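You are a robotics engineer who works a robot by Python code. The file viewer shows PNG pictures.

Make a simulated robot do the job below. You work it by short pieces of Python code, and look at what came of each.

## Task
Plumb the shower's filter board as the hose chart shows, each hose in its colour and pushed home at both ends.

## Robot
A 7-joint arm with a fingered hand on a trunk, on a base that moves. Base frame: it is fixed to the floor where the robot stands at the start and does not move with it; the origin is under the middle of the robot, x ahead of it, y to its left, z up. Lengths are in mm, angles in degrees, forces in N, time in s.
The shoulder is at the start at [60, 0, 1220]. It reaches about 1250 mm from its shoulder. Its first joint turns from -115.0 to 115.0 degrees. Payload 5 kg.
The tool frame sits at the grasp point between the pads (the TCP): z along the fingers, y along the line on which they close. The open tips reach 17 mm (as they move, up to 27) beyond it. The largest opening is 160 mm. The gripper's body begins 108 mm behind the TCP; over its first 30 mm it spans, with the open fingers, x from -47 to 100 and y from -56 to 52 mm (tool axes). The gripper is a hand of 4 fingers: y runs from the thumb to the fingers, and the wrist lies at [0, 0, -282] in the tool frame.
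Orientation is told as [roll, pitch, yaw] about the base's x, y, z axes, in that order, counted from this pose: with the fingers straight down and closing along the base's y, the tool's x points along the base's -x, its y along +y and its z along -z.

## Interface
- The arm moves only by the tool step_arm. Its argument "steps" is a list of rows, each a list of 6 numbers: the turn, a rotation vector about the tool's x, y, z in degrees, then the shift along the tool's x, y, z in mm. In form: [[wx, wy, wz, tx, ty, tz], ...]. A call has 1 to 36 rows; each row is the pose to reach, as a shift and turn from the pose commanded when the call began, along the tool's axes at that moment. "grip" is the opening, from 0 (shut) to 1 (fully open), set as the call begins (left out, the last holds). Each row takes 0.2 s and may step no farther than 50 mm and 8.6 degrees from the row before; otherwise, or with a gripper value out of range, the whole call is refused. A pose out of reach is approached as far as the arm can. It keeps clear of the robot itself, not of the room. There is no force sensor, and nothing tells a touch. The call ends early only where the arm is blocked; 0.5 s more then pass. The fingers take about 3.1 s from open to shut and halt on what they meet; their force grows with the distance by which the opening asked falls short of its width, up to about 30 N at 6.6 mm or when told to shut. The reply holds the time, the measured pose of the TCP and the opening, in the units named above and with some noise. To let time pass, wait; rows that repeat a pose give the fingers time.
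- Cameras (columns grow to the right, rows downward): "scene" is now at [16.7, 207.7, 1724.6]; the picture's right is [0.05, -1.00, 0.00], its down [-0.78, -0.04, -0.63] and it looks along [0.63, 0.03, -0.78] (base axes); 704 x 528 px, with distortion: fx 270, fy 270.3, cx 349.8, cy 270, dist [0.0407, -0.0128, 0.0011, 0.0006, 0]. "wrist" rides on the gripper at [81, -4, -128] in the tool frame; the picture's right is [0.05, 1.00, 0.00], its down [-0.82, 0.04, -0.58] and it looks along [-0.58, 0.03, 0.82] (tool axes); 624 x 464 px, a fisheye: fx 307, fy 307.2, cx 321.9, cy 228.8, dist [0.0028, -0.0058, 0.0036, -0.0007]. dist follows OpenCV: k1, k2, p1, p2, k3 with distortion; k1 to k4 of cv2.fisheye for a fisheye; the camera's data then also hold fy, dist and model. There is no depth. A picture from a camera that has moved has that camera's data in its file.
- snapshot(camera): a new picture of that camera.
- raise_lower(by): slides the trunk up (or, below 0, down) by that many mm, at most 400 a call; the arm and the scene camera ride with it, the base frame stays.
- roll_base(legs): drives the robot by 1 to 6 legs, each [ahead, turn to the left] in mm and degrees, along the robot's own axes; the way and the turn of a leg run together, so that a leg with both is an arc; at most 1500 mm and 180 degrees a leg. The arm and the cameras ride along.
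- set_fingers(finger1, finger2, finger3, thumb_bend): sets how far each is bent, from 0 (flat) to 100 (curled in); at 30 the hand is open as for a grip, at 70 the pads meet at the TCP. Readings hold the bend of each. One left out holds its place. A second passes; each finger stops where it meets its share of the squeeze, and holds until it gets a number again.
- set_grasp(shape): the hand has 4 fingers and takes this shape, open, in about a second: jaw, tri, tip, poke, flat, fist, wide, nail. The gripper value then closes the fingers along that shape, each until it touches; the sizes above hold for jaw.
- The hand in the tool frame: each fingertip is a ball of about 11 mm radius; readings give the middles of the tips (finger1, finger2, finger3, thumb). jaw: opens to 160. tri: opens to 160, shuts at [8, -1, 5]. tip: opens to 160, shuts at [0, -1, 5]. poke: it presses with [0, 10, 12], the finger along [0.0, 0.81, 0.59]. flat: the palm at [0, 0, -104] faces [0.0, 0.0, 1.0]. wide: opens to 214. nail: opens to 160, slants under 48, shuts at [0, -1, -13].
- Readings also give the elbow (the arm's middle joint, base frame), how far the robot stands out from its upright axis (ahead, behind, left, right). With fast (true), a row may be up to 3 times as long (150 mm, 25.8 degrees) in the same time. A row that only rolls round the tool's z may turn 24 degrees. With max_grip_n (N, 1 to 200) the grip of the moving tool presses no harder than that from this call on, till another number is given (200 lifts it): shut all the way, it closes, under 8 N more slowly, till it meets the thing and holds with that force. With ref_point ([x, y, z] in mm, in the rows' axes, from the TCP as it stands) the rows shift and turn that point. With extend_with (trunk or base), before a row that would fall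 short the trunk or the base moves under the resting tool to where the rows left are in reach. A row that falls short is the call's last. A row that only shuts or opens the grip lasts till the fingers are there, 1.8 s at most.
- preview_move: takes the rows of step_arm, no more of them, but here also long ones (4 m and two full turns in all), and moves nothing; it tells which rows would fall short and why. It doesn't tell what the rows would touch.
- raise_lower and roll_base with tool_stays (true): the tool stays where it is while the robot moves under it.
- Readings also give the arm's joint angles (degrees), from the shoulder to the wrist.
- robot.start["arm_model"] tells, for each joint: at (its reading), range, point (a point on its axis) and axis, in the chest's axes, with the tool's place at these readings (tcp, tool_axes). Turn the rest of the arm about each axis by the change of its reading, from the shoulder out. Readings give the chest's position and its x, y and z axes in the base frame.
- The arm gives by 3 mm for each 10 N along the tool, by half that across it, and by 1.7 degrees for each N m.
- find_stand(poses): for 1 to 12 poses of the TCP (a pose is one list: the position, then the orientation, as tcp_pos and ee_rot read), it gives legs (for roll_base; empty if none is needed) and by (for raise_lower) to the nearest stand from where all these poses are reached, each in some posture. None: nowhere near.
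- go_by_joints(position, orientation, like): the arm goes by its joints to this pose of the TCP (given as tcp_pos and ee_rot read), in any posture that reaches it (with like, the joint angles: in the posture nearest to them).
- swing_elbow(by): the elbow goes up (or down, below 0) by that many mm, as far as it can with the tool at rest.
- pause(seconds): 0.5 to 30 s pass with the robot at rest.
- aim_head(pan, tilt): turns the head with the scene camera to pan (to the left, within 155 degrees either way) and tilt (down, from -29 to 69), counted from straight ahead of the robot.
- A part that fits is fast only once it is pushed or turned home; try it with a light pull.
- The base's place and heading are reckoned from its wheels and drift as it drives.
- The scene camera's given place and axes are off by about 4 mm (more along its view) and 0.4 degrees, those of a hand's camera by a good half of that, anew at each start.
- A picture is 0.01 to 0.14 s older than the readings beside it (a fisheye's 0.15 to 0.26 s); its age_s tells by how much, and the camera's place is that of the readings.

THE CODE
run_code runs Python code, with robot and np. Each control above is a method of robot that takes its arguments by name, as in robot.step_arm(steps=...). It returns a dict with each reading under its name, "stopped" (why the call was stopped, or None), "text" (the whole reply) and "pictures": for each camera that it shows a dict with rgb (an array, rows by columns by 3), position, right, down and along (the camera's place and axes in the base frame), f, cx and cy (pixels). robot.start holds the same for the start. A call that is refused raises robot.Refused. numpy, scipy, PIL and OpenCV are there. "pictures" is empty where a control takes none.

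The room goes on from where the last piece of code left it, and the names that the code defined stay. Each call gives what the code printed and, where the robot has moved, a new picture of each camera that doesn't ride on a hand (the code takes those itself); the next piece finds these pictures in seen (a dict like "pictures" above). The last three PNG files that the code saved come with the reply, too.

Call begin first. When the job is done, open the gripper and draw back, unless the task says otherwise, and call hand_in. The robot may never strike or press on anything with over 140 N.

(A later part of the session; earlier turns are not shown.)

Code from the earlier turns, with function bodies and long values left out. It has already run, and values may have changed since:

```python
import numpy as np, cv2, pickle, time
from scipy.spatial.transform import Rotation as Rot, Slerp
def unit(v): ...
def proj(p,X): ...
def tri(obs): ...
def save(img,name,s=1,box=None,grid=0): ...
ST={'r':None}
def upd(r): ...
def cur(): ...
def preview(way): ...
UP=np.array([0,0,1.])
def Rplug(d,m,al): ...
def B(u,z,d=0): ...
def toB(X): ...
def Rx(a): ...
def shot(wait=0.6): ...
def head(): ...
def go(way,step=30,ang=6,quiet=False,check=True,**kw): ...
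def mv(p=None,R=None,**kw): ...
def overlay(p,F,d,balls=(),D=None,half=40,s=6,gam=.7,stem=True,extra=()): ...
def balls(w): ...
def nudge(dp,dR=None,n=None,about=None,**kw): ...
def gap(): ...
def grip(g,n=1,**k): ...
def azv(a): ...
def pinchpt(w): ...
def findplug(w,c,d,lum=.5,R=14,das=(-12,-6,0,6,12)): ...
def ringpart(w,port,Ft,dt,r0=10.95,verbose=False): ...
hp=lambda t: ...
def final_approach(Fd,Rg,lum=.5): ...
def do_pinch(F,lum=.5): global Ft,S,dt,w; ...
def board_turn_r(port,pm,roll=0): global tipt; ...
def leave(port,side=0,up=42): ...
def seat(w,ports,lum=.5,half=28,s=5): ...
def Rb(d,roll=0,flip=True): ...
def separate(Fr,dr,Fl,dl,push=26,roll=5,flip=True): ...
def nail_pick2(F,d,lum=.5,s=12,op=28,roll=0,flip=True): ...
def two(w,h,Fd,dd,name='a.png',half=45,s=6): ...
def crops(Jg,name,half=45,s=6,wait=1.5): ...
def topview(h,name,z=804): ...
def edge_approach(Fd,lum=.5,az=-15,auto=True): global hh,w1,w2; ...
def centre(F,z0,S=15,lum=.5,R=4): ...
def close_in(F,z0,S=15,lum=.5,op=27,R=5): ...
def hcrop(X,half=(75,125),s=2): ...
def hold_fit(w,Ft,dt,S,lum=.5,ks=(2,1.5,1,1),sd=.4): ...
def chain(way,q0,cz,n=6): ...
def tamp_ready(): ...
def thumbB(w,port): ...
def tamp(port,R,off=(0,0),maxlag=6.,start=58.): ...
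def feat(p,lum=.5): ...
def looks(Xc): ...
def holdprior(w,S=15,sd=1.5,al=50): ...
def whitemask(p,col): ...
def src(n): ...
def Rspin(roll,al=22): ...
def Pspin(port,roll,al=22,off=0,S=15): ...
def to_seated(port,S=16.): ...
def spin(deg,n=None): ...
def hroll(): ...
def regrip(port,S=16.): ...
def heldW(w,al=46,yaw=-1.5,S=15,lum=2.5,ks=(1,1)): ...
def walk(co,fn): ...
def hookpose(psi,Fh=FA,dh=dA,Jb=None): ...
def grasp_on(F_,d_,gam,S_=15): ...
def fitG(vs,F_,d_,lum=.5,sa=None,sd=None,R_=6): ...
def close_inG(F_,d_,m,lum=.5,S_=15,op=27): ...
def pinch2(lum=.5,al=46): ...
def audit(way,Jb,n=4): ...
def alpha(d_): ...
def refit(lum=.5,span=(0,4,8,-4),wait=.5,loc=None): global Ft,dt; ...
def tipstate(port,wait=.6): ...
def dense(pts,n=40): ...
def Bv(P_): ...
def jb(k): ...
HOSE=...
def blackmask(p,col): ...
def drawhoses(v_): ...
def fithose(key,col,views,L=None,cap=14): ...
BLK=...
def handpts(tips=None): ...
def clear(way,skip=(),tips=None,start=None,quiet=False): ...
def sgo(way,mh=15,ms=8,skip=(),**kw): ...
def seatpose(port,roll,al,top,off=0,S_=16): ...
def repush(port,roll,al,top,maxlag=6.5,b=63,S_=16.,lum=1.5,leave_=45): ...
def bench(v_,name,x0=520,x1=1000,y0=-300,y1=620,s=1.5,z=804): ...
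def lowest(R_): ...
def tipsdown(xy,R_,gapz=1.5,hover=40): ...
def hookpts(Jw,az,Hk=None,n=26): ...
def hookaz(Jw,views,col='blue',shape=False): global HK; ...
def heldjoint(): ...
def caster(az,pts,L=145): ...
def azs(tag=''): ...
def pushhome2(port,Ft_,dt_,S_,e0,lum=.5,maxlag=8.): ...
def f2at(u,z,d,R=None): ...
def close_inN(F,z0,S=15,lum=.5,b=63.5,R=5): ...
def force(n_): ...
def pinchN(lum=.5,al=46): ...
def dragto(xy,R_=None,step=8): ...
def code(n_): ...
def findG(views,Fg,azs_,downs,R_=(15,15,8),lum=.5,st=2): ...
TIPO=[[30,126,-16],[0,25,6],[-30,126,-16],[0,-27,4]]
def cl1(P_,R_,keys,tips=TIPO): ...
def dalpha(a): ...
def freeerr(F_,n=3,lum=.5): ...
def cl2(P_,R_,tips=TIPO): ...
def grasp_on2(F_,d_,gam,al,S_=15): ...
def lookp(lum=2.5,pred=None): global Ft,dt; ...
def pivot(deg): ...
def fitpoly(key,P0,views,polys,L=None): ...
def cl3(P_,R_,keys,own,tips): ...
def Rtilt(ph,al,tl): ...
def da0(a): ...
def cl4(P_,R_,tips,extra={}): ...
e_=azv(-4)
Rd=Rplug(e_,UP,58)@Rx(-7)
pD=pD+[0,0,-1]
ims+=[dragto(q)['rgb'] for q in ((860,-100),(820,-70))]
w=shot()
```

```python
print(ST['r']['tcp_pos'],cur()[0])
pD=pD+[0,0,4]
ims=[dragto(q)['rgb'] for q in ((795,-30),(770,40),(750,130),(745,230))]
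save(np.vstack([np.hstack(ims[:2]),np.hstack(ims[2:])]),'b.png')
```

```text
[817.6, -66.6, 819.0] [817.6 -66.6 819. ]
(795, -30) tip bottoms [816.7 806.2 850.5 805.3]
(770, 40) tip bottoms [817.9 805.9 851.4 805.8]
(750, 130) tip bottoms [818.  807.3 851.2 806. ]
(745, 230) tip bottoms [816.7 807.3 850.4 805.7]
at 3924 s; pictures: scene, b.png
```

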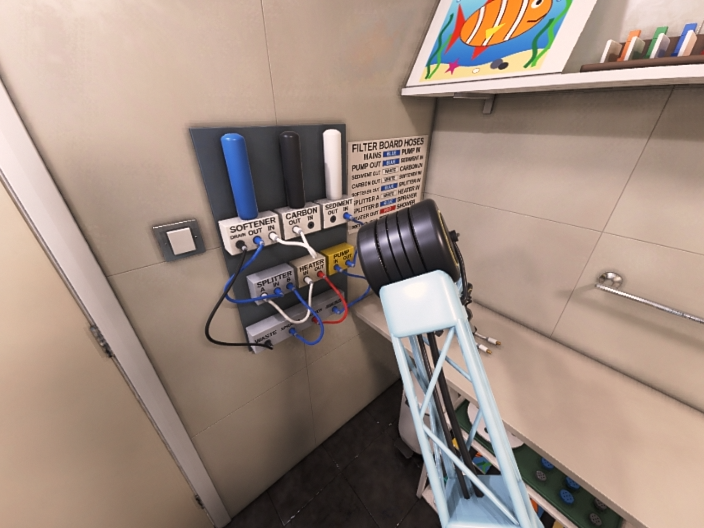

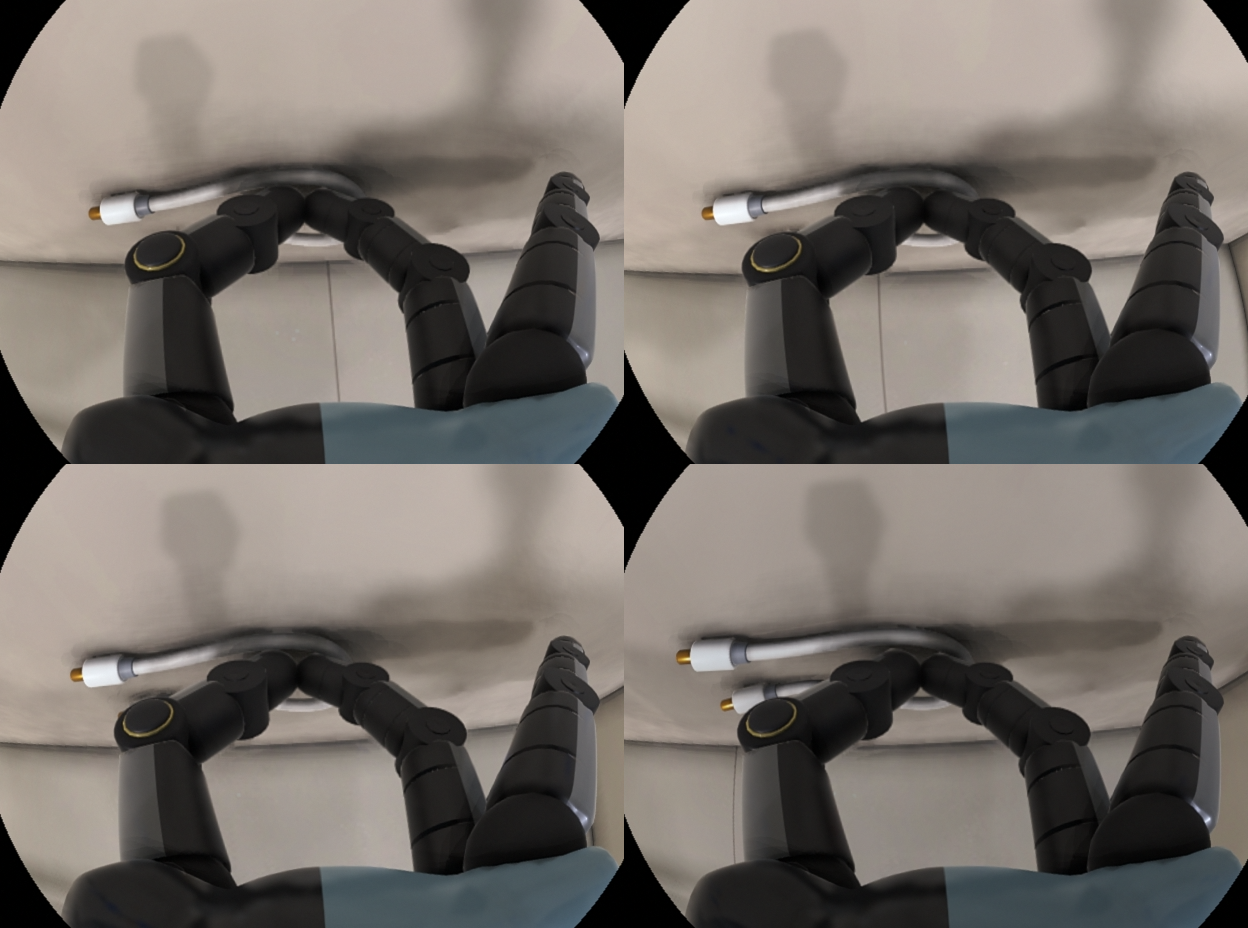

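```python
dragto((750,310))
nudge([0,-10,0]); nudge([0,0,40],n=4); go([(np.array([745,250,930.]),Rplug(e_,UP,85))],quiet=True,step=15)
upd(robot.set_grasp(shape='nail')); grip(60/160,3,max_grip_n=200)
d0=azv(268); print(np.degrees(Rot.from_matrix(cur()[1].T@Rb(d0,0,True)).magnitude()), Rb(d0,0,True).round(2))
w=shot(1); bench(w,'a.png',x0=620,x1=900,y0=100,y1=420,s=3); save(w['rgb'],'b.png',1.3)
```

```text
(750, 310) tip bottoms [816.6 807.2 850.3 805.9]
92.01406073821884 [[-0.03 -1.    0.  ]
 [-1.    0.03  0.  ]
 [-0.    0.   -1.  ]]
at 3935 s; pictures: scene, a.png, b.png
```

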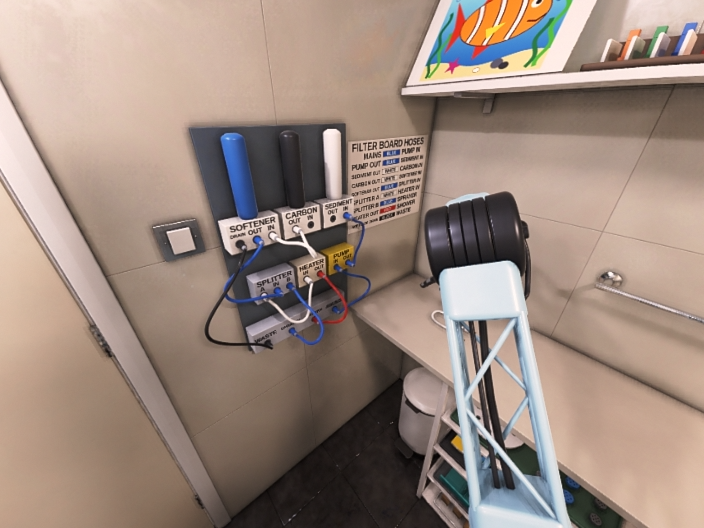

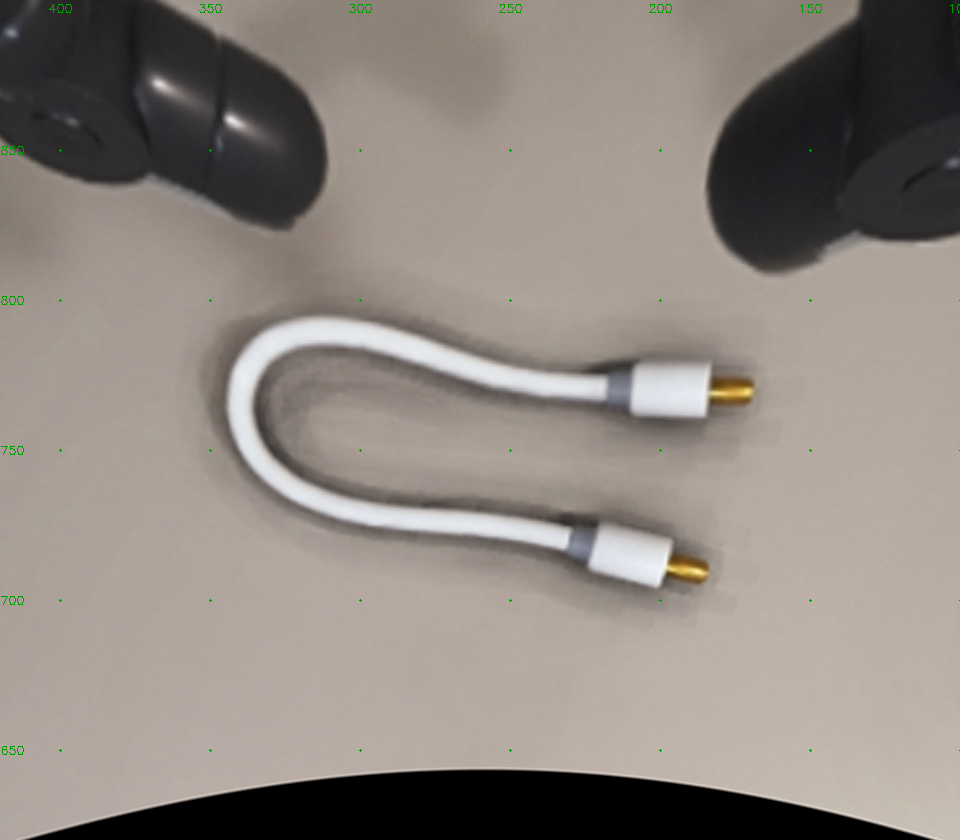

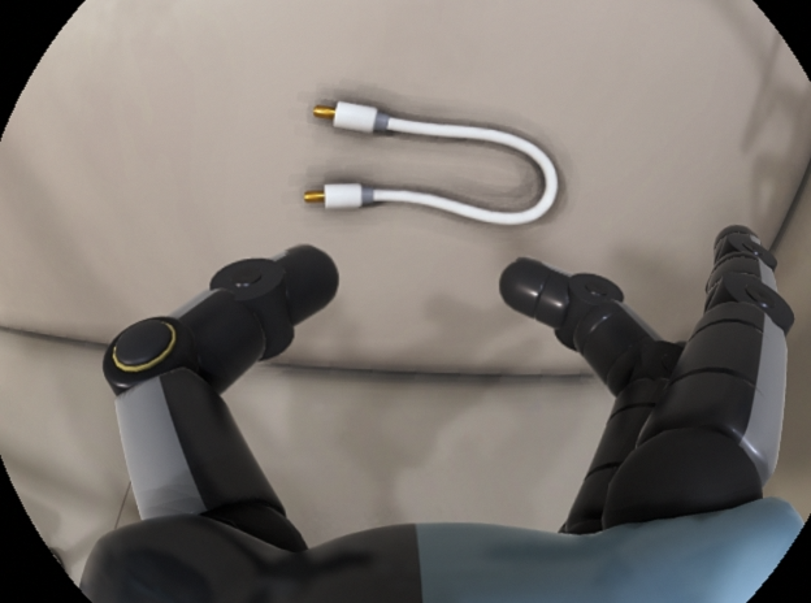

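```python
d0=azv(266)
go([(np.array([745,215,930.]),Rb(azv(220),0,True)),(np.array([743,200,890.]),Rb(d0,0,True))],quiet=True,step=15); print(ST['r']['joint angles'])
w=shot(1); save(w['rgb'],'a.png',1.3)
Fr,dr=findplug(w,np.array([715,210.]),azv(257),1.2); Fl,dl=findplug(w,np.array([770,196.]),azv(269),1.2)
save(np.hstack([overlay(w,Fr,dr,balls(w),half=45,s=5),overlay(w,Fl,dl,balls(w),half=45,s=5)]),'b.png'); print(Fr,Fl,np.linalg.norm(Fr-11*dr-Fl+11*dl))
```

```text
[7.2, 34.2, -13.0, 84.8, 8.1, 62.0, -152.6]
fit F [711.75 198.65 808.24] d [-0.255, -0.967, 0.013] n 140 med px 0.23 {}
   score 7.9 az -104.8
fit F [767.34 186.55 807.58] d [-0.088, -0.996, 0.03] n 140 med px 0.467 {}
   score 7.5 az -95.1
[711.75 198.65 808.24] [767.34 186.55 807.58] 55.028797655393575
at 3940 s; pictures: scene, a.png, b.png
```

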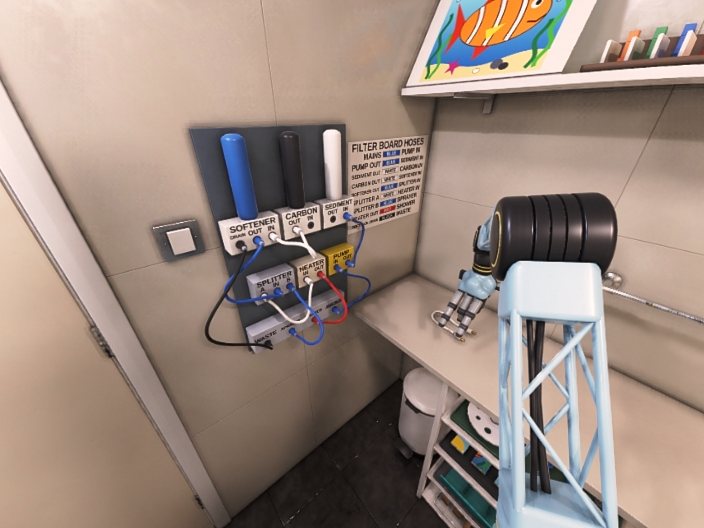

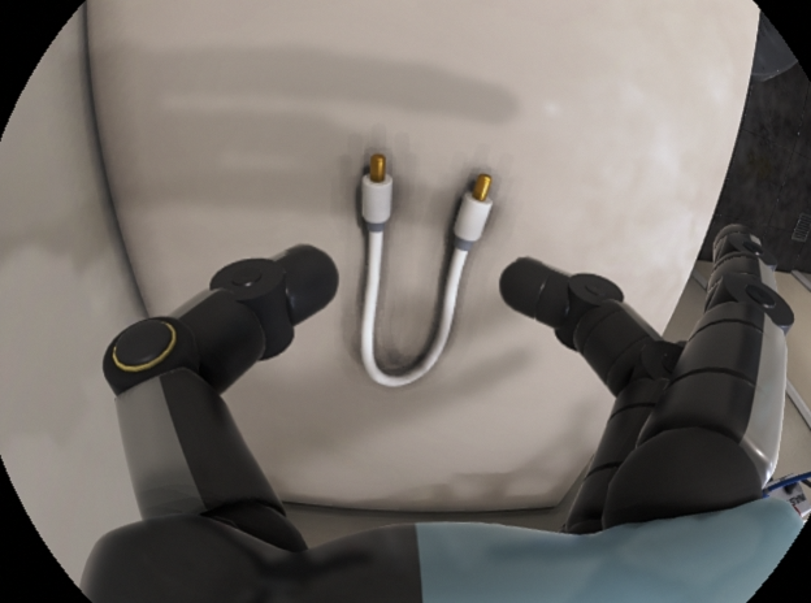

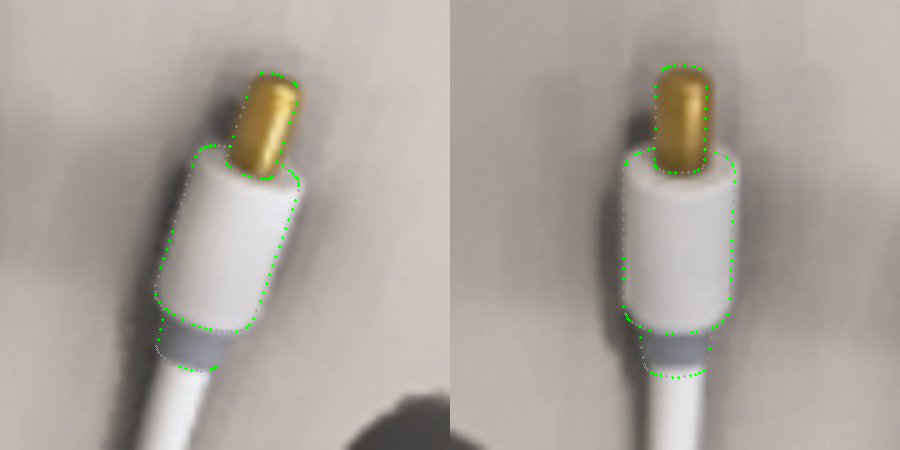

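```python
grip(1.0,3,max_grip_n=200); upd(robot.pause(seconds=1.5))
im=separate(Fr,dr,Fl,dl,push=32,roll=5,flip=True)
grip(60/160,3); mv(np.array([762,200,880.]),Rb(dl,0,True),quiet=True); w=shot(1)
Fr,dr=findplug(w,Fr-11.6*dr,dr,1.2); Fl,dl=findplug(w,Fl-11.6*dl+np.cross(UP,dl)*18,dl,1.2,das=(-10,0,10,20))
save(np.hstack([im,w['rgb']]),'a.png',1.1); sep=np.linalg.norm(Fr-11*dr-Fl+11*dl); print(sep)
```

```text
thumb [741.38 203.79 816.63] want [741.43 203.39 815.5 ]
fit F [715.57 195.98 808.37] d [-0.221, -0.975, 0.01] n 140 med px 0.274 {}
   score 7.5 az -102.8
fit F [792.22 190.25 807.72] d [0.143, -0.989, 0.027] n 140 med px 0.544 {}
   score 7.3 az -81.8
72.86439898615653
at 3955 s; pictures: scene, a.png
```

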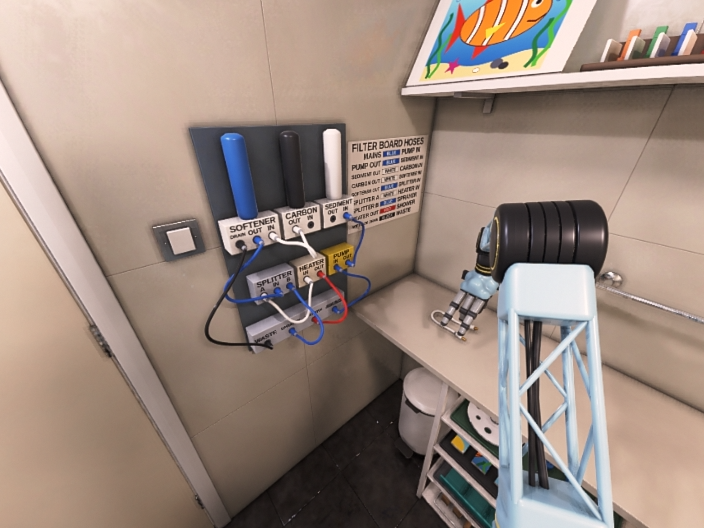

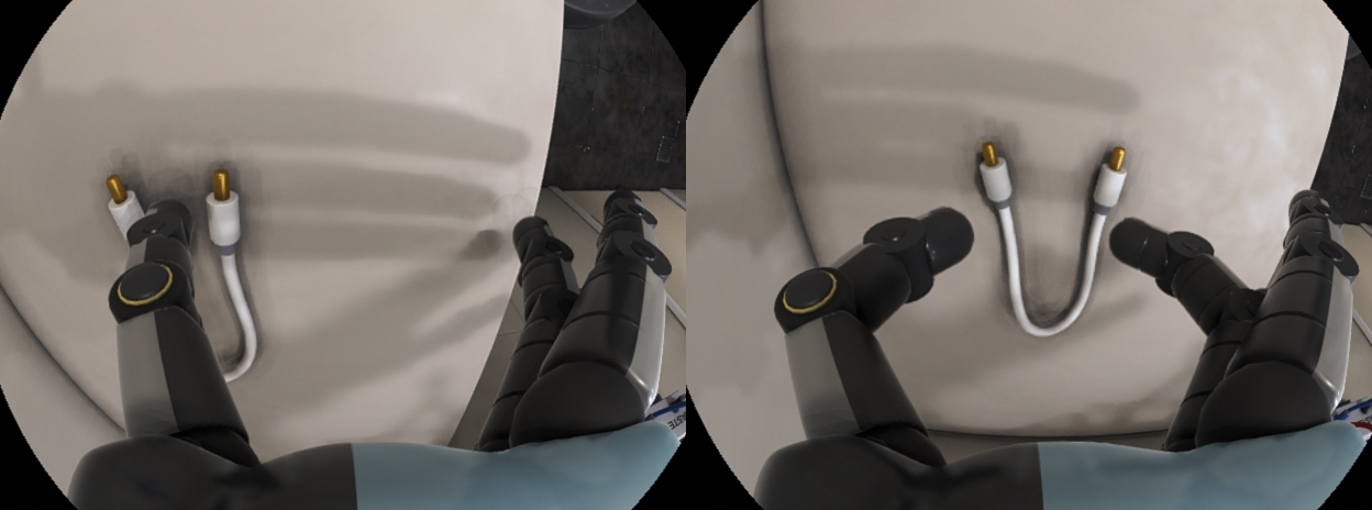

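```python
print([j['range'] for j in robot.start['arm_model']['joints']] if 'joints' in robot.start['arm_model'] else robot.start['arm_model'].keys())
mv(np.r_[(Fl-11*dl)[:2],870.],Rb(dl,0,True),quiet=True); w=shot(1); print(ST['r']['joint angles']); Fl,dl=findplug(w,Fl-11.6*dl,dl,1.2,R=6,das=(-4,0,4))
r_=nail_pick2(Fl,dl,1.2,flip=True); print(gap())
```

```text
dict_keys(['at', 'range', 'point', 'axis', 'slides', 'tcp', 'tool_axes'])
[10.8, 39.6, -10.9, 77.5, 7.6, 63.7, -165.2]
fit F [792.47 191.48 807.57] d [0.103, -0.994, 0.028] n 138 med px 0.434 {}
   score 7.6 az -84.1
fit F [791.98 191.6  807.71] d [0.105, -0.994, 0.028] n 138 med px 0.537 {}
 pinch [791.09 202.92 793.51] f2 [766.61 201.38 810.43] th [816.15 205.54 813.11] f1 813.1 [1.0, 69.0, 2.0, 53.0]
nail 9.1 [22.0, 73.0, 26.0, 58.0] [[29.9, 101.3, 3.4], [-0.2, 14.5, -11.7], [-30.0, 96.5, 4.2], [0.4, -18.2, -13.5]]
fit F [ 15.58  -1.27 -17.94] d [0.965, -0.002, -0.264] n 105 med px 0.215 {}
32.754999618378875
at 3971 s; pictures: scene, a.png
```

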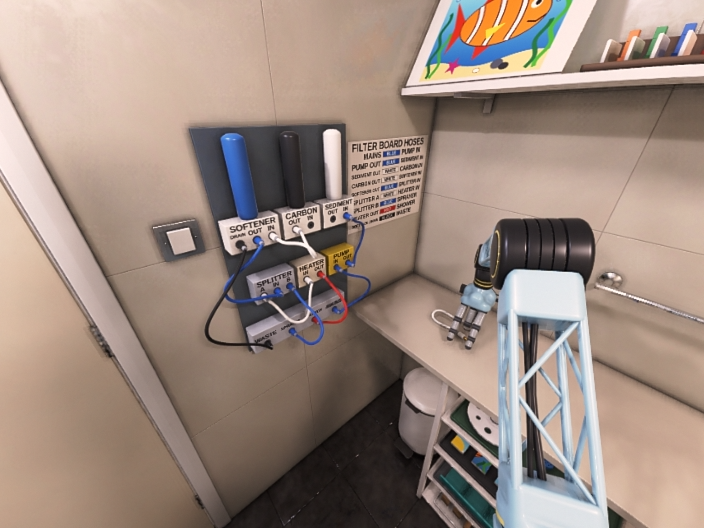

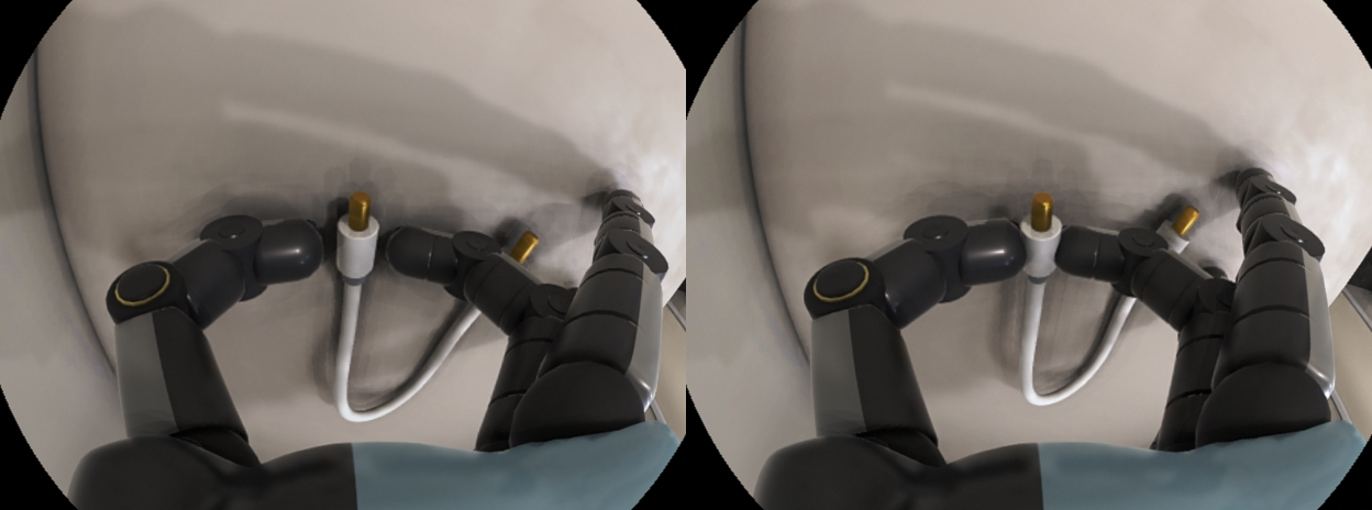

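```python
p_,R_=cur(); go([(p_+[-3,5,40],R_),(p_+[-20,25,150],R_)],step=10,quiet=True); print(gap())
RL=Rb(azv(222),0,True)
go([(B(600,985,345),RL)],step=12,ang=4,quiet=True); w=shot(1.5); print(gap(),ST['r']['joint angles'])
save(w['rgb'],'b.png',1.3); save(hcrop(B(610,920,300),(60,50),6),'a.png')
```

```text
32.754999618378875
32.754999618378875 [-5.5, 19.4, -19.4, 96.0, 6.9, 65.7, -102.5]
at 3980 s; pictures: scene, b.png, a.png
```

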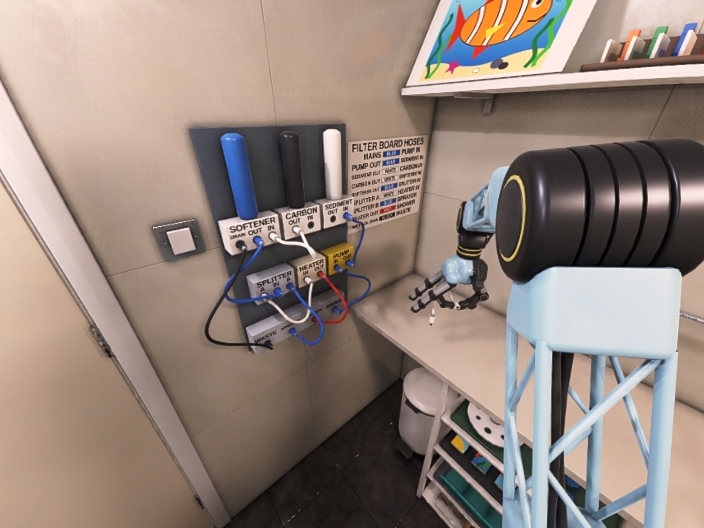

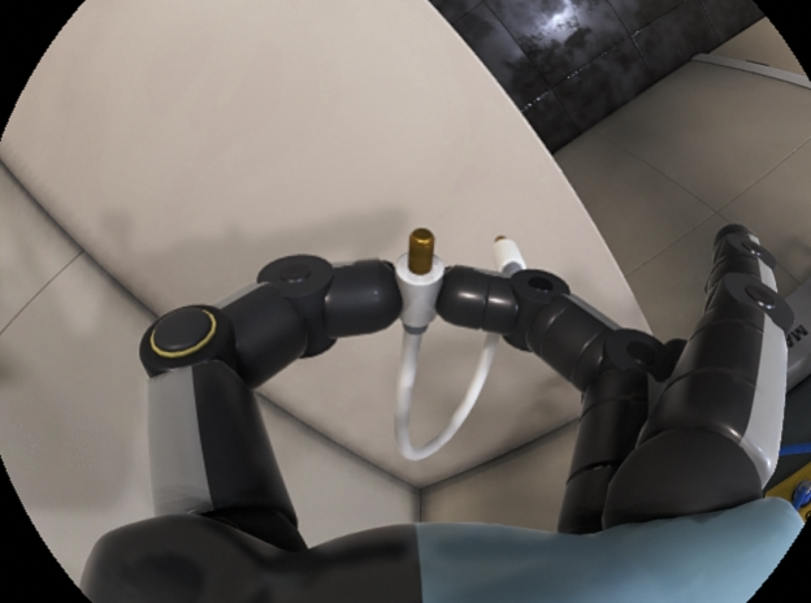

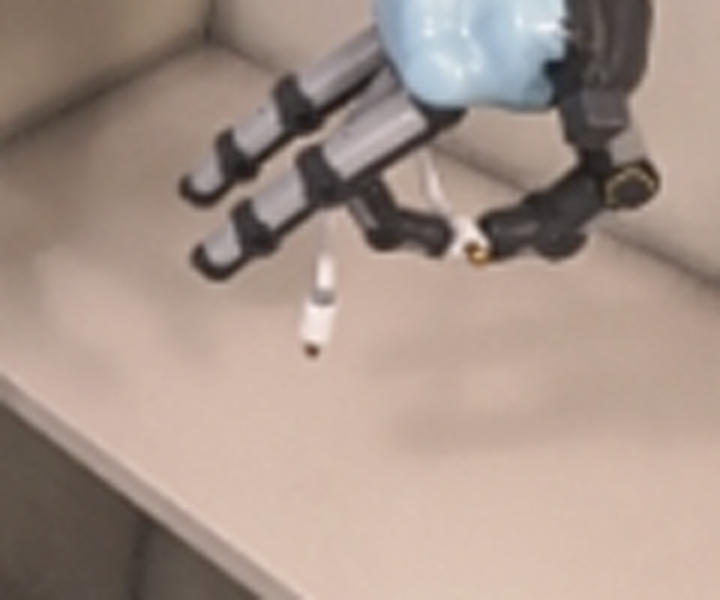

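```python
RL=Rb(azv(140),3,True)
go([(B(575,960,290),Rb(azv(170),0,True)),(B(560,935,267),RL)],step=12,ang=5,quiet=True); hs=[hcrop(B(560,860,250),(55,50),4)]
for q in ((535,880,267),(505,840,267),(488,815,267)):
    go([(B(*q),RL)],step=6,quiet=True); hs.append(hcrop(B(540,830,250),(55,50),4))
w=shot(1); print(gap()); save(np.hstack(hs),'a.png'); save(w['rgb'],'b.png',1.3)
```

```text
32.754999618378875
at 3992 s; pictures: scene, a.png, b.png
```

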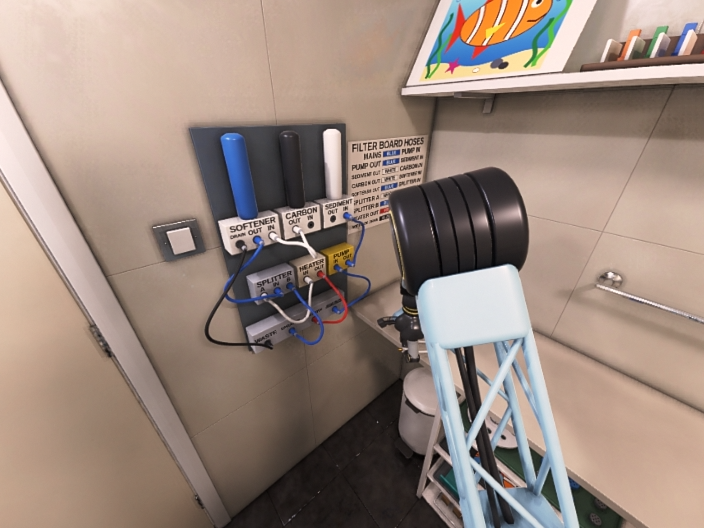

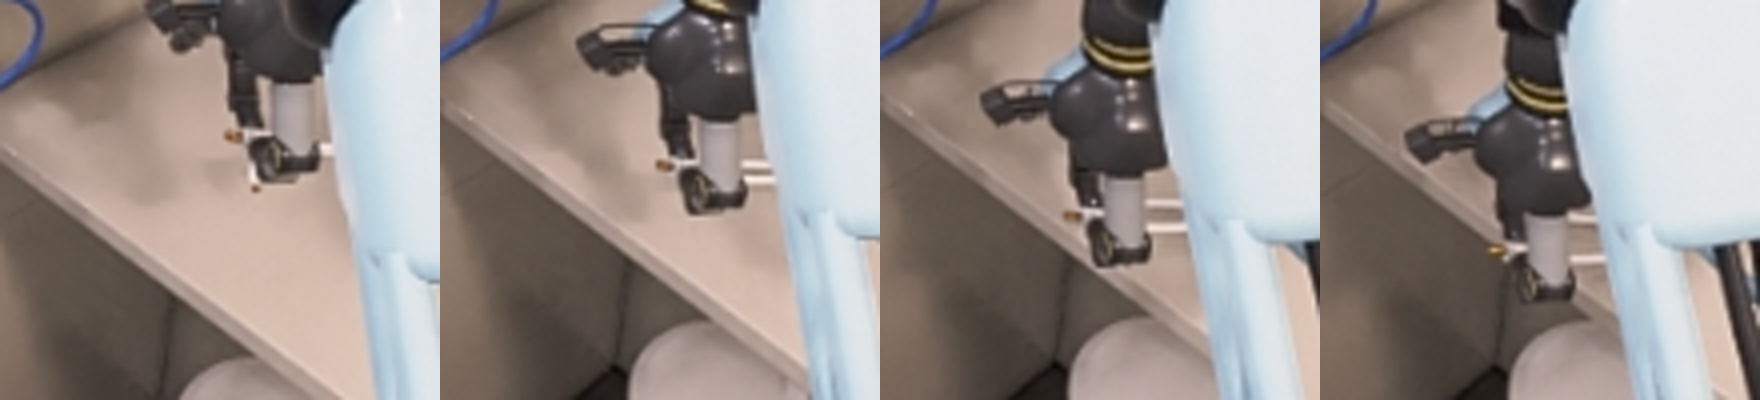

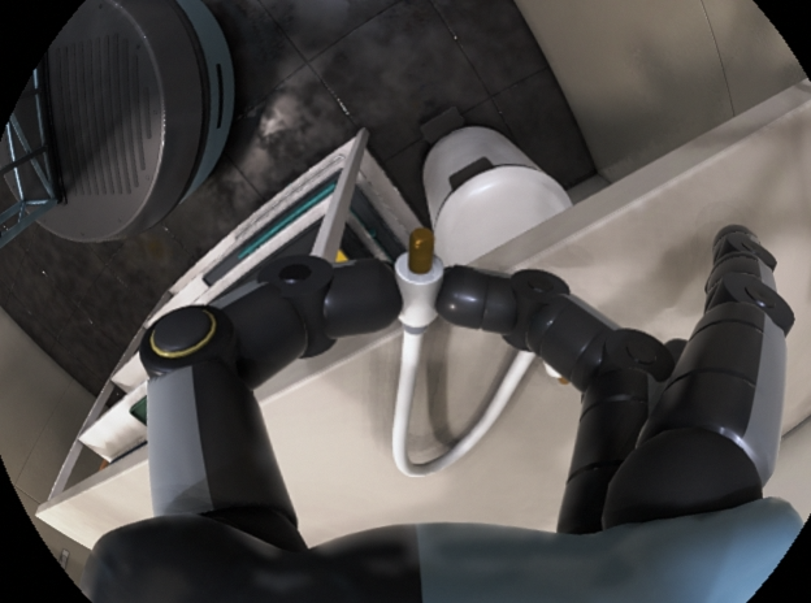

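```python
go([(B(486,805,267),RL),(B(484,797,267),RL)],step=4,quiet=True); im0=shot()['rgb']
grip(24/160,3,max_grip_n=200); upd(robot.pause(seconds=1.2)); nudge(UP*30,n=6); go([(B(505,885,275),RL)],step=15,quiet=True)
w=shot(1.5); h=head(); save(w['rgb'],'b.png',1.3); save(hcrop(B(520,810,260),(50,40),6),'a.png')
FA,dA=findG([w,h],B(474,800,260),(125,132,139,146,153),(0,7,14,21),R_=(10,10,10),lum=1.2); two(w,h,FA,dA,'c.png')
```

```text
fit F [504.3  306.6  802.52] d [-0.661, 0.748, 0.054] n 282 med px 0.342 {}
score 9.3 F [478.27 802.52 254.51] pinch [489.05 801.71 264.91] az 131.5 down -3.1
at 4002 s; pictures: scene, b.png, a.png, c.png
```

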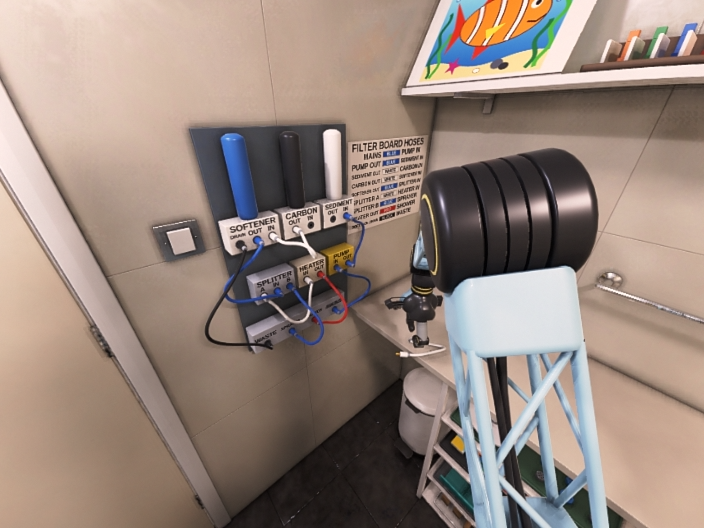

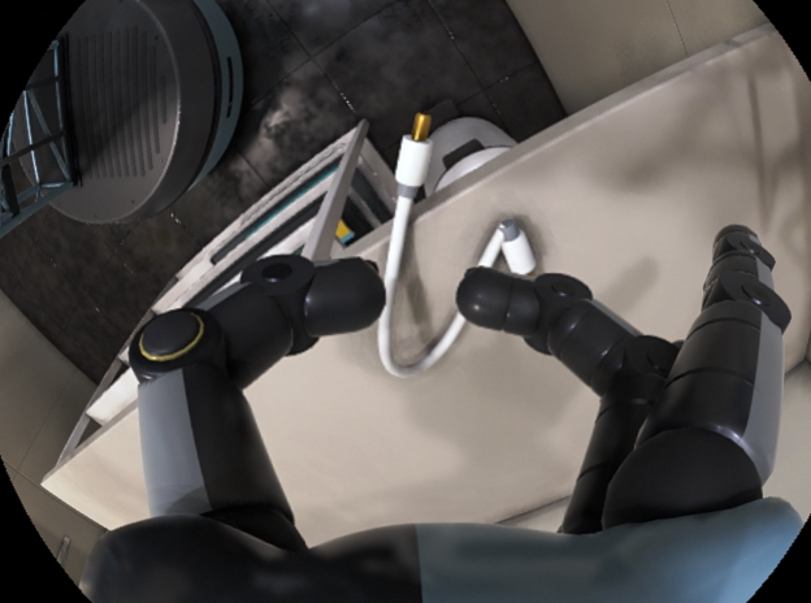

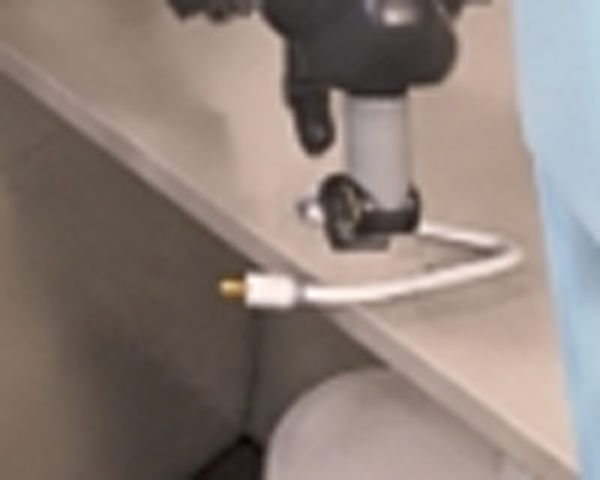

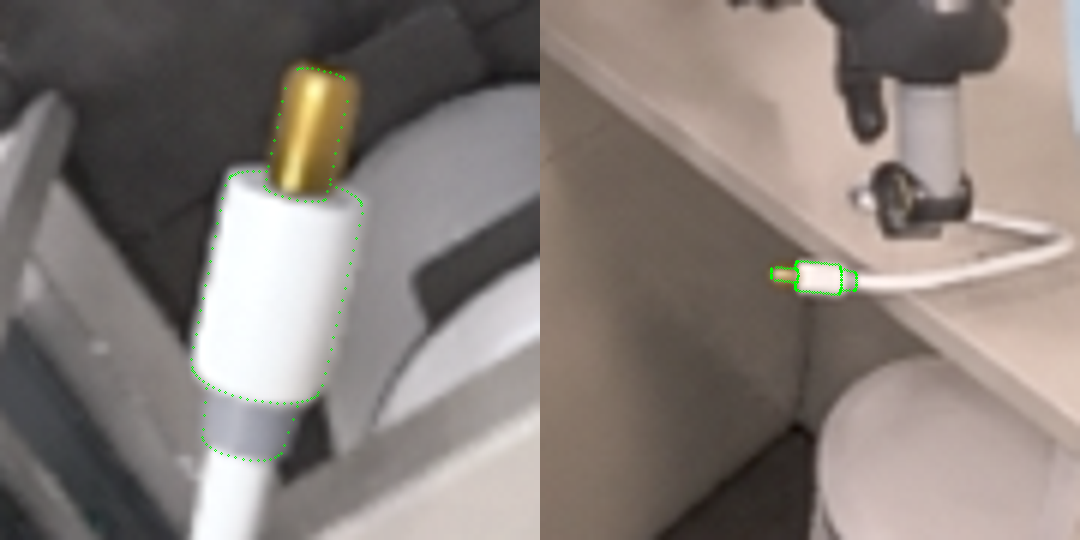

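```python
pts=[]
c0=np.round(proj(h,B(520,810,260)))-[50,40]
for a,b in (((394,260),(390,287)),((400,370),(515,250)),((503,225),(303,210))):
    X,rr=tri([(w,(a[0]/1.3,a[1]/1.3)),(h,c0+np.array(b)/6)]); print(toB(X).round(0),np.round(rr,1)); pts.append(toB(X))
HOSE['w2']=np.array([toB(FA-32*dA),pts[0],(pts[0]+pts[1])/2+[-3,0,8],pts[1],(pts[1]+pts[2])/2+[10,0,0],pts[2]])
fithose('w2','white',[w,h])
def cl2(P_,R_,tips=TIPO):
    nm,Pt,rr=handpts(tips); X=toB(P_+Pt@R_.T); out=[]
    C=dense(HOSE['w2'],60)[3:]; D_=np.linalg.norm(X[:,None]-C[None],axis=2).min(1)-rr-4; j=D_.argmin(); out.append('hose %d %s'%(round(D_[j]),nm[j]))
    b=BLK['bench']; lo,hi=np.array(b[0::2]),np.array(b[1::2]); D_=np.linalg.norm(np.maximum(np.maximum(lo-X,X-hi),0),axis=1)-rr
    for k in ('thumb','f2','f1','f3','cam'): out.append('%s %d'%(k,round(min(D_[i] for i in range(len(nm)) if nm[i]==k))))
    return out
for al in (44,48,52):
    for gam in (190,198,206,214):
        P_,R_,m=grasp_on2(FA,dA,gam,al); print(al,gam,cl2(P_,R_))
save(drawhoses(w),'a.png',1.3); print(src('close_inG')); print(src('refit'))
```

```text
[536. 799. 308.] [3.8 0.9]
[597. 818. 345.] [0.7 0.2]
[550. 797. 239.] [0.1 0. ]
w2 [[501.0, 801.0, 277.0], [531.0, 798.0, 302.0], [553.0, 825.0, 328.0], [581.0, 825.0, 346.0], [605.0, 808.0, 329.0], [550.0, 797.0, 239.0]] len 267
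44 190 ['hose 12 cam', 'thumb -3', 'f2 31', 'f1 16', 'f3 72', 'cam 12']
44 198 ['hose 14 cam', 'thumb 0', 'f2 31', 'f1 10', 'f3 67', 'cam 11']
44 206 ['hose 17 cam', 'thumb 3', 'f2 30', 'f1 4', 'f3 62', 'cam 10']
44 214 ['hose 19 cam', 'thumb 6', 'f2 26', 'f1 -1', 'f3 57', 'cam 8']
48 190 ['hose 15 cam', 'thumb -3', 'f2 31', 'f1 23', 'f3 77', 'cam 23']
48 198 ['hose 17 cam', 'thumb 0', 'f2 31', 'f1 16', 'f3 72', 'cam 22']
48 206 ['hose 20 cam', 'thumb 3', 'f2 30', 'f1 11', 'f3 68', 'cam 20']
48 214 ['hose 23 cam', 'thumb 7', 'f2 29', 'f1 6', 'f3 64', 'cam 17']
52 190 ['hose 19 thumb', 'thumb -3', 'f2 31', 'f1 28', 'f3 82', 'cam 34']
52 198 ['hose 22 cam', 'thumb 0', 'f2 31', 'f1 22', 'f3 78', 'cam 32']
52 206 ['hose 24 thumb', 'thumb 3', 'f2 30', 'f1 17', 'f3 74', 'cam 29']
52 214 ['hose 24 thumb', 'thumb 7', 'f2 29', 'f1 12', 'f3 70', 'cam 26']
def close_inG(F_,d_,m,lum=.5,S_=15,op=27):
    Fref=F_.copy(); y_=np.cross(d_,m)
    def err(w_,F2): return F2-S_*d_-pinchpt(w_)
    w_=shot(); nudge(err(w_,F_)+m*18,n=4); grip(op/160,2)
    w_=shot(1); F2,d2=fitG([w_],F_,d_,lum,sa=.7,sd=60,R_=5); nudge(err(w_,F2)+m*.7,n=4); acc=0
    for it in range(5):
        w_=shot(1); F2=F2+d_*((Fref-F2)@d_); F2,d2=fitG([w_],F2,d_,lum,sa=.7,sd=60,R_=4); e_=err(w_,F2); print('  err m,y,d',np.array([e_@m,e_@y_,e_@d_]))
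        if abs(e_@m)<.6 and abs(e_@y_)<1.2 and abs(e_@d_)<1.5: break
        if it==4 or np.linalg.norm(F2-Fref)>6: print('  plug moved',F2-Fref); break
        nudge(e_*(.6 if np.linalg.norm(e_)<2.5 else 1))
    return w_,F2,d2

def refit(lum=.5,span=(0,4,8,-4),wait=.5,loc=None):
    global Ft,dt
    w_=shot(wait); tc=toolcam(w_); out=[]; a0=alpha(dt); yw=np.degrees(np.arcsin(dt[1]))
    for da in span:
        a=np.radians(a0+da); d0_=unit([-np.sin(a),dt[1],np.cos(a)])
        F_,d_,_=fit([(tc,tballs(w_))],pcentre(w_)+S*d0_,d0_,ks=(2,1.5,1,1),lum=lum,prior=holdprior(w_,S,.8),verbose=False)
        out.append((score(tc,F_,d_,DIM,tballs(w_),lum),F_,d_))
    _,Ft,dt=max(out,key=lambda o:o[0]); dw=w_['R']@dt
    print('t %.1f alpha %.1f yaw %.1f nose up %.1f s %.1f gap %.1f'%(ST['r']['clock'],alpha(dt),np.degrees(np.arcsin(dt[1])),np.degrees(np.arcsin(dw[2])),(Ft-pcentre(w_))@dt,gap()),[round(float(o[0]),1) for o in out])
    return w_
at 4002 s; pictures: a.png
```

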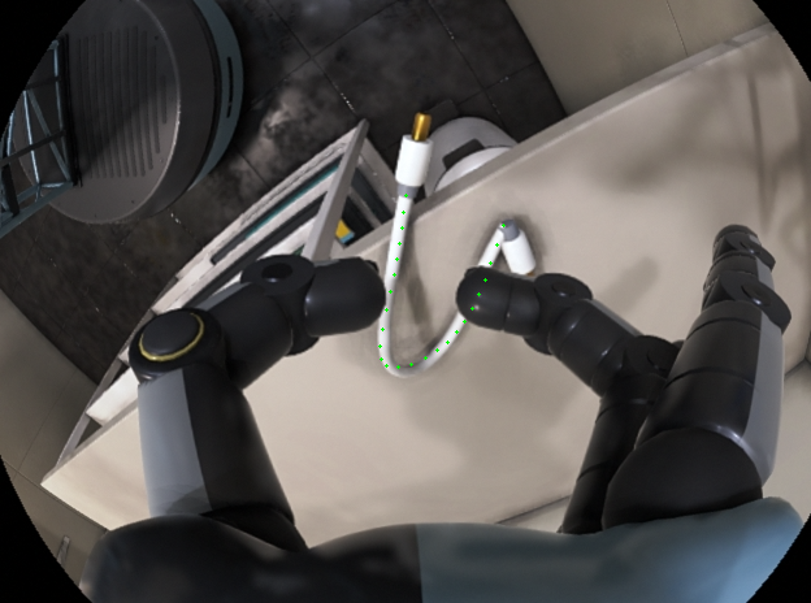

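```python
PG,RG,mG=grasp_on2(FA,dA,206,48)
pq=B(520,960,280)
go([(B(510,930,278),cur()[1])],step=15,quiet=True)
go([(pq,Rb(azv(50),0,True))],step=20,ang=8,quiet=True); go([(pq,Rb(azv(-41),0,True))],step=20,ang=8,quiet=True)
upd(robot.set_grasp(shape='tip')); grip(32/160,3,max_grip_n=200)
print(preview([(PG+mG*120,RG),(PG,RG)])[:100])
go([(PG+mG*120,RG)],step=15,ang=5); wv=[shot(1)]
for s_ in (75,42):
    go([(PG+mG*s_,RG)],step=12,quiet=True); wv.append(shot(1))
F,d=fitG(wv,FA,dA,lum=1.2); print(toB(F),toB(FA),np.degrees(np.arccos(d@dA)))
save(np.hstack([overlay(v_,F,d,balls(v_),half=35,s=6) for v_ in wv]),'b.png'); save(wv[-1]['rgb'],'a.png',1.3)
```

```text
every row is in reach
fingertips at the last pose, as now bent (base frame): [[454.0, 198.0, 741.0],
t 4015.5 pos [480.5 250.2 913.8] rot [-35.  -40.1 154.1] open 32.9 q [  0.   16.5 -23.4 127.4  72.8  61.6 100. ] elbow [ 238.9  -43.  1425.5] chestz 959.9 stop None
fit F [504.05 307.3  803.94] d [-0.661, 0.75, 0.034] n 386 med px 0.433 {}
[477.96 803.94 253.83] [478.27 802.52 254.51] 1.136252070644504
at 4021 s; pictures: scene, b.png, a.png
```

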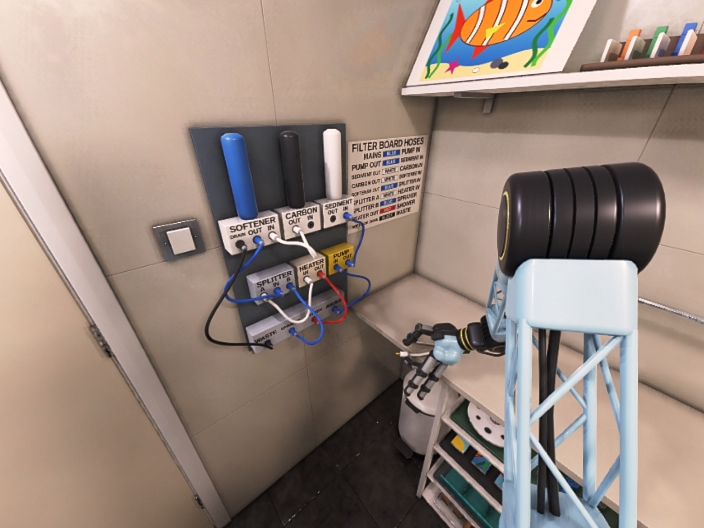

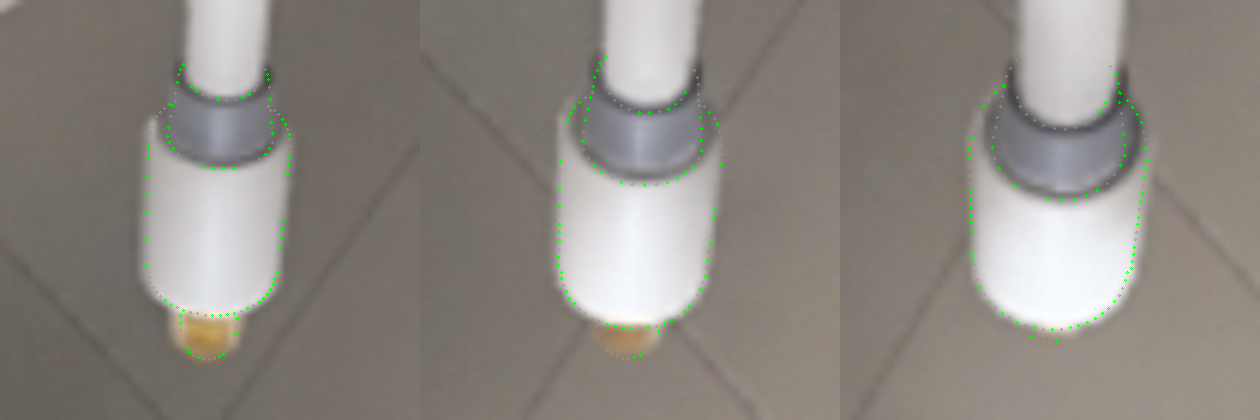

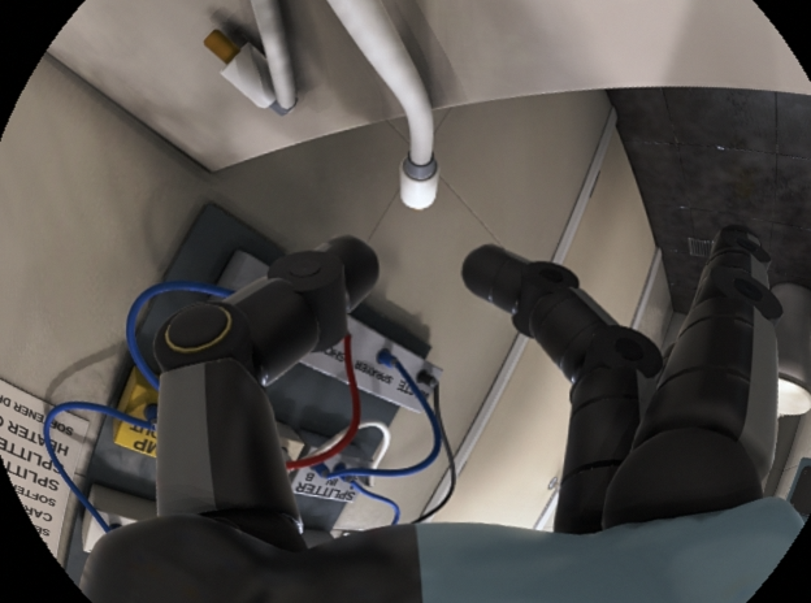

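```python
dG=unit(d+dA); mG=unit(mG-dG*(mG@dG))
print((FA-F)@dG)
Fq=F+dG*(((FA-F)@dG+1.2)*.7)
Fq,_=fitG(wv[-1:],Fq,dG,1.2,sa=.3,sd=60,R_=4)
w,F2,d2=close_inG(Fq,dG,mG,lum=1.2); S=float((F2-pinchpt(w))@dG); print(S)
F3,d3=fitG([wv[-1],w],F2,dG,1.2,R_=1); print('two-view along',(F3-F2)@dG)
save(w['rgb'],'a.png',1.3); save(overlay(w,F2,d2,balls(w),half=45,s=6),'b.png')
```

```text
-0.7529184409665226
fit F [503.8  307.29 803.88] d [-0.655, 0.755, 0.035] n 124 med px 0.314 {}
fit F [502.78 307.93 804.74] d [-0.66, 0.75, 0.042] n 120 med px 0.271 {}
fit F [504.08 307.79 805.01] d [-0.661, 0.749, 0.044] n 120 med px 0.315 {}
  err m,y,d [-0.56  0.17 -1.13]
13.870135730906348
fit F [505.67 304.54 805.  ] d [-0.663, 0.749, 0.011] n 244 med px 0.703 {}
two-view along -3.4878615208544623
at 4027 s; pictures: scene, a.png, b.png
```

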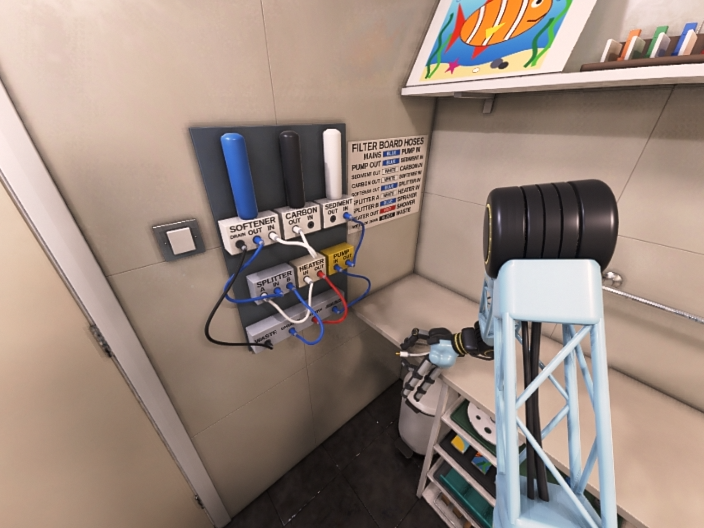

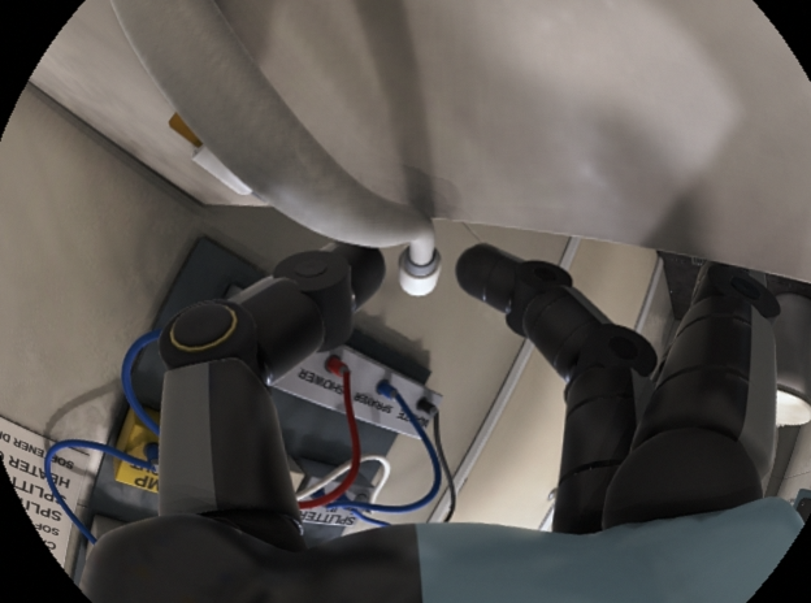

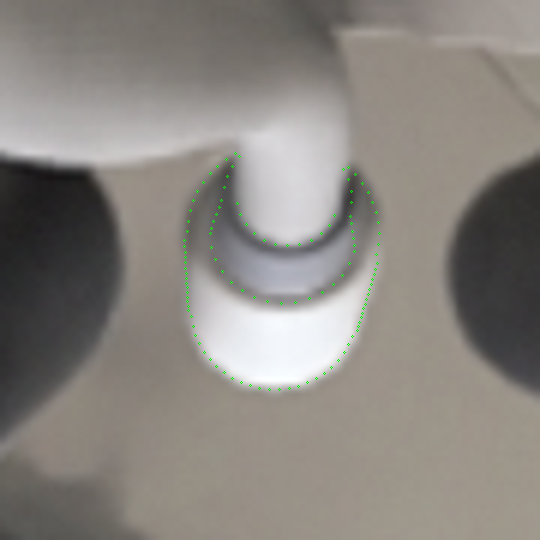

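```python
nudge(-dG*1.7); w=shot(1); h=head()
F2,d2=fitG([w],F2,dG,1.2,sa=.3,sd=60,R_=3); e_=F2-15.3*dG-pinchpt(w); print(np.array([e_@mG,e_@np.cross(dG,mG),e_@dG]))
F3,d3=fitG([w,h],F2,dG,1.2,R_=2); print('with head: along',(F3-F2)@dG,'S',(F3-pinchpt(w))@dG)
two(w,h,F3,d3,'c.png')
```

```text
fit F [502.93 306.94 804.45] d [-0.664, 0.746, 0.048] n 120 med px 0.291 {}
[-0.4   0.09 -0.05]
Traceback (most recent call last):
  File "code467", line 3, in <module>
    F3,d3=fitG([w,h],F2,dG,1.2,R_=2); print('with head: along',(F3-F2)@dG,'S',(F3-pinchpt(w))@dG)
          ~~~~^^^^^^^^^^^^^^^^^^^^^^
  File "code263", line 2, in fitG
    e1,e2=basis(d_); V=[(v_,balls(v_)) for v_ in vs]
                            ~~~~~^^^^
  File "code32", line 4, in balls
    t=w['tips']; R,p=w['R'],w['tcp']
      ~^^^^^^^^
KeyError: 'tips'
at 4028 s; pictures: scene
```

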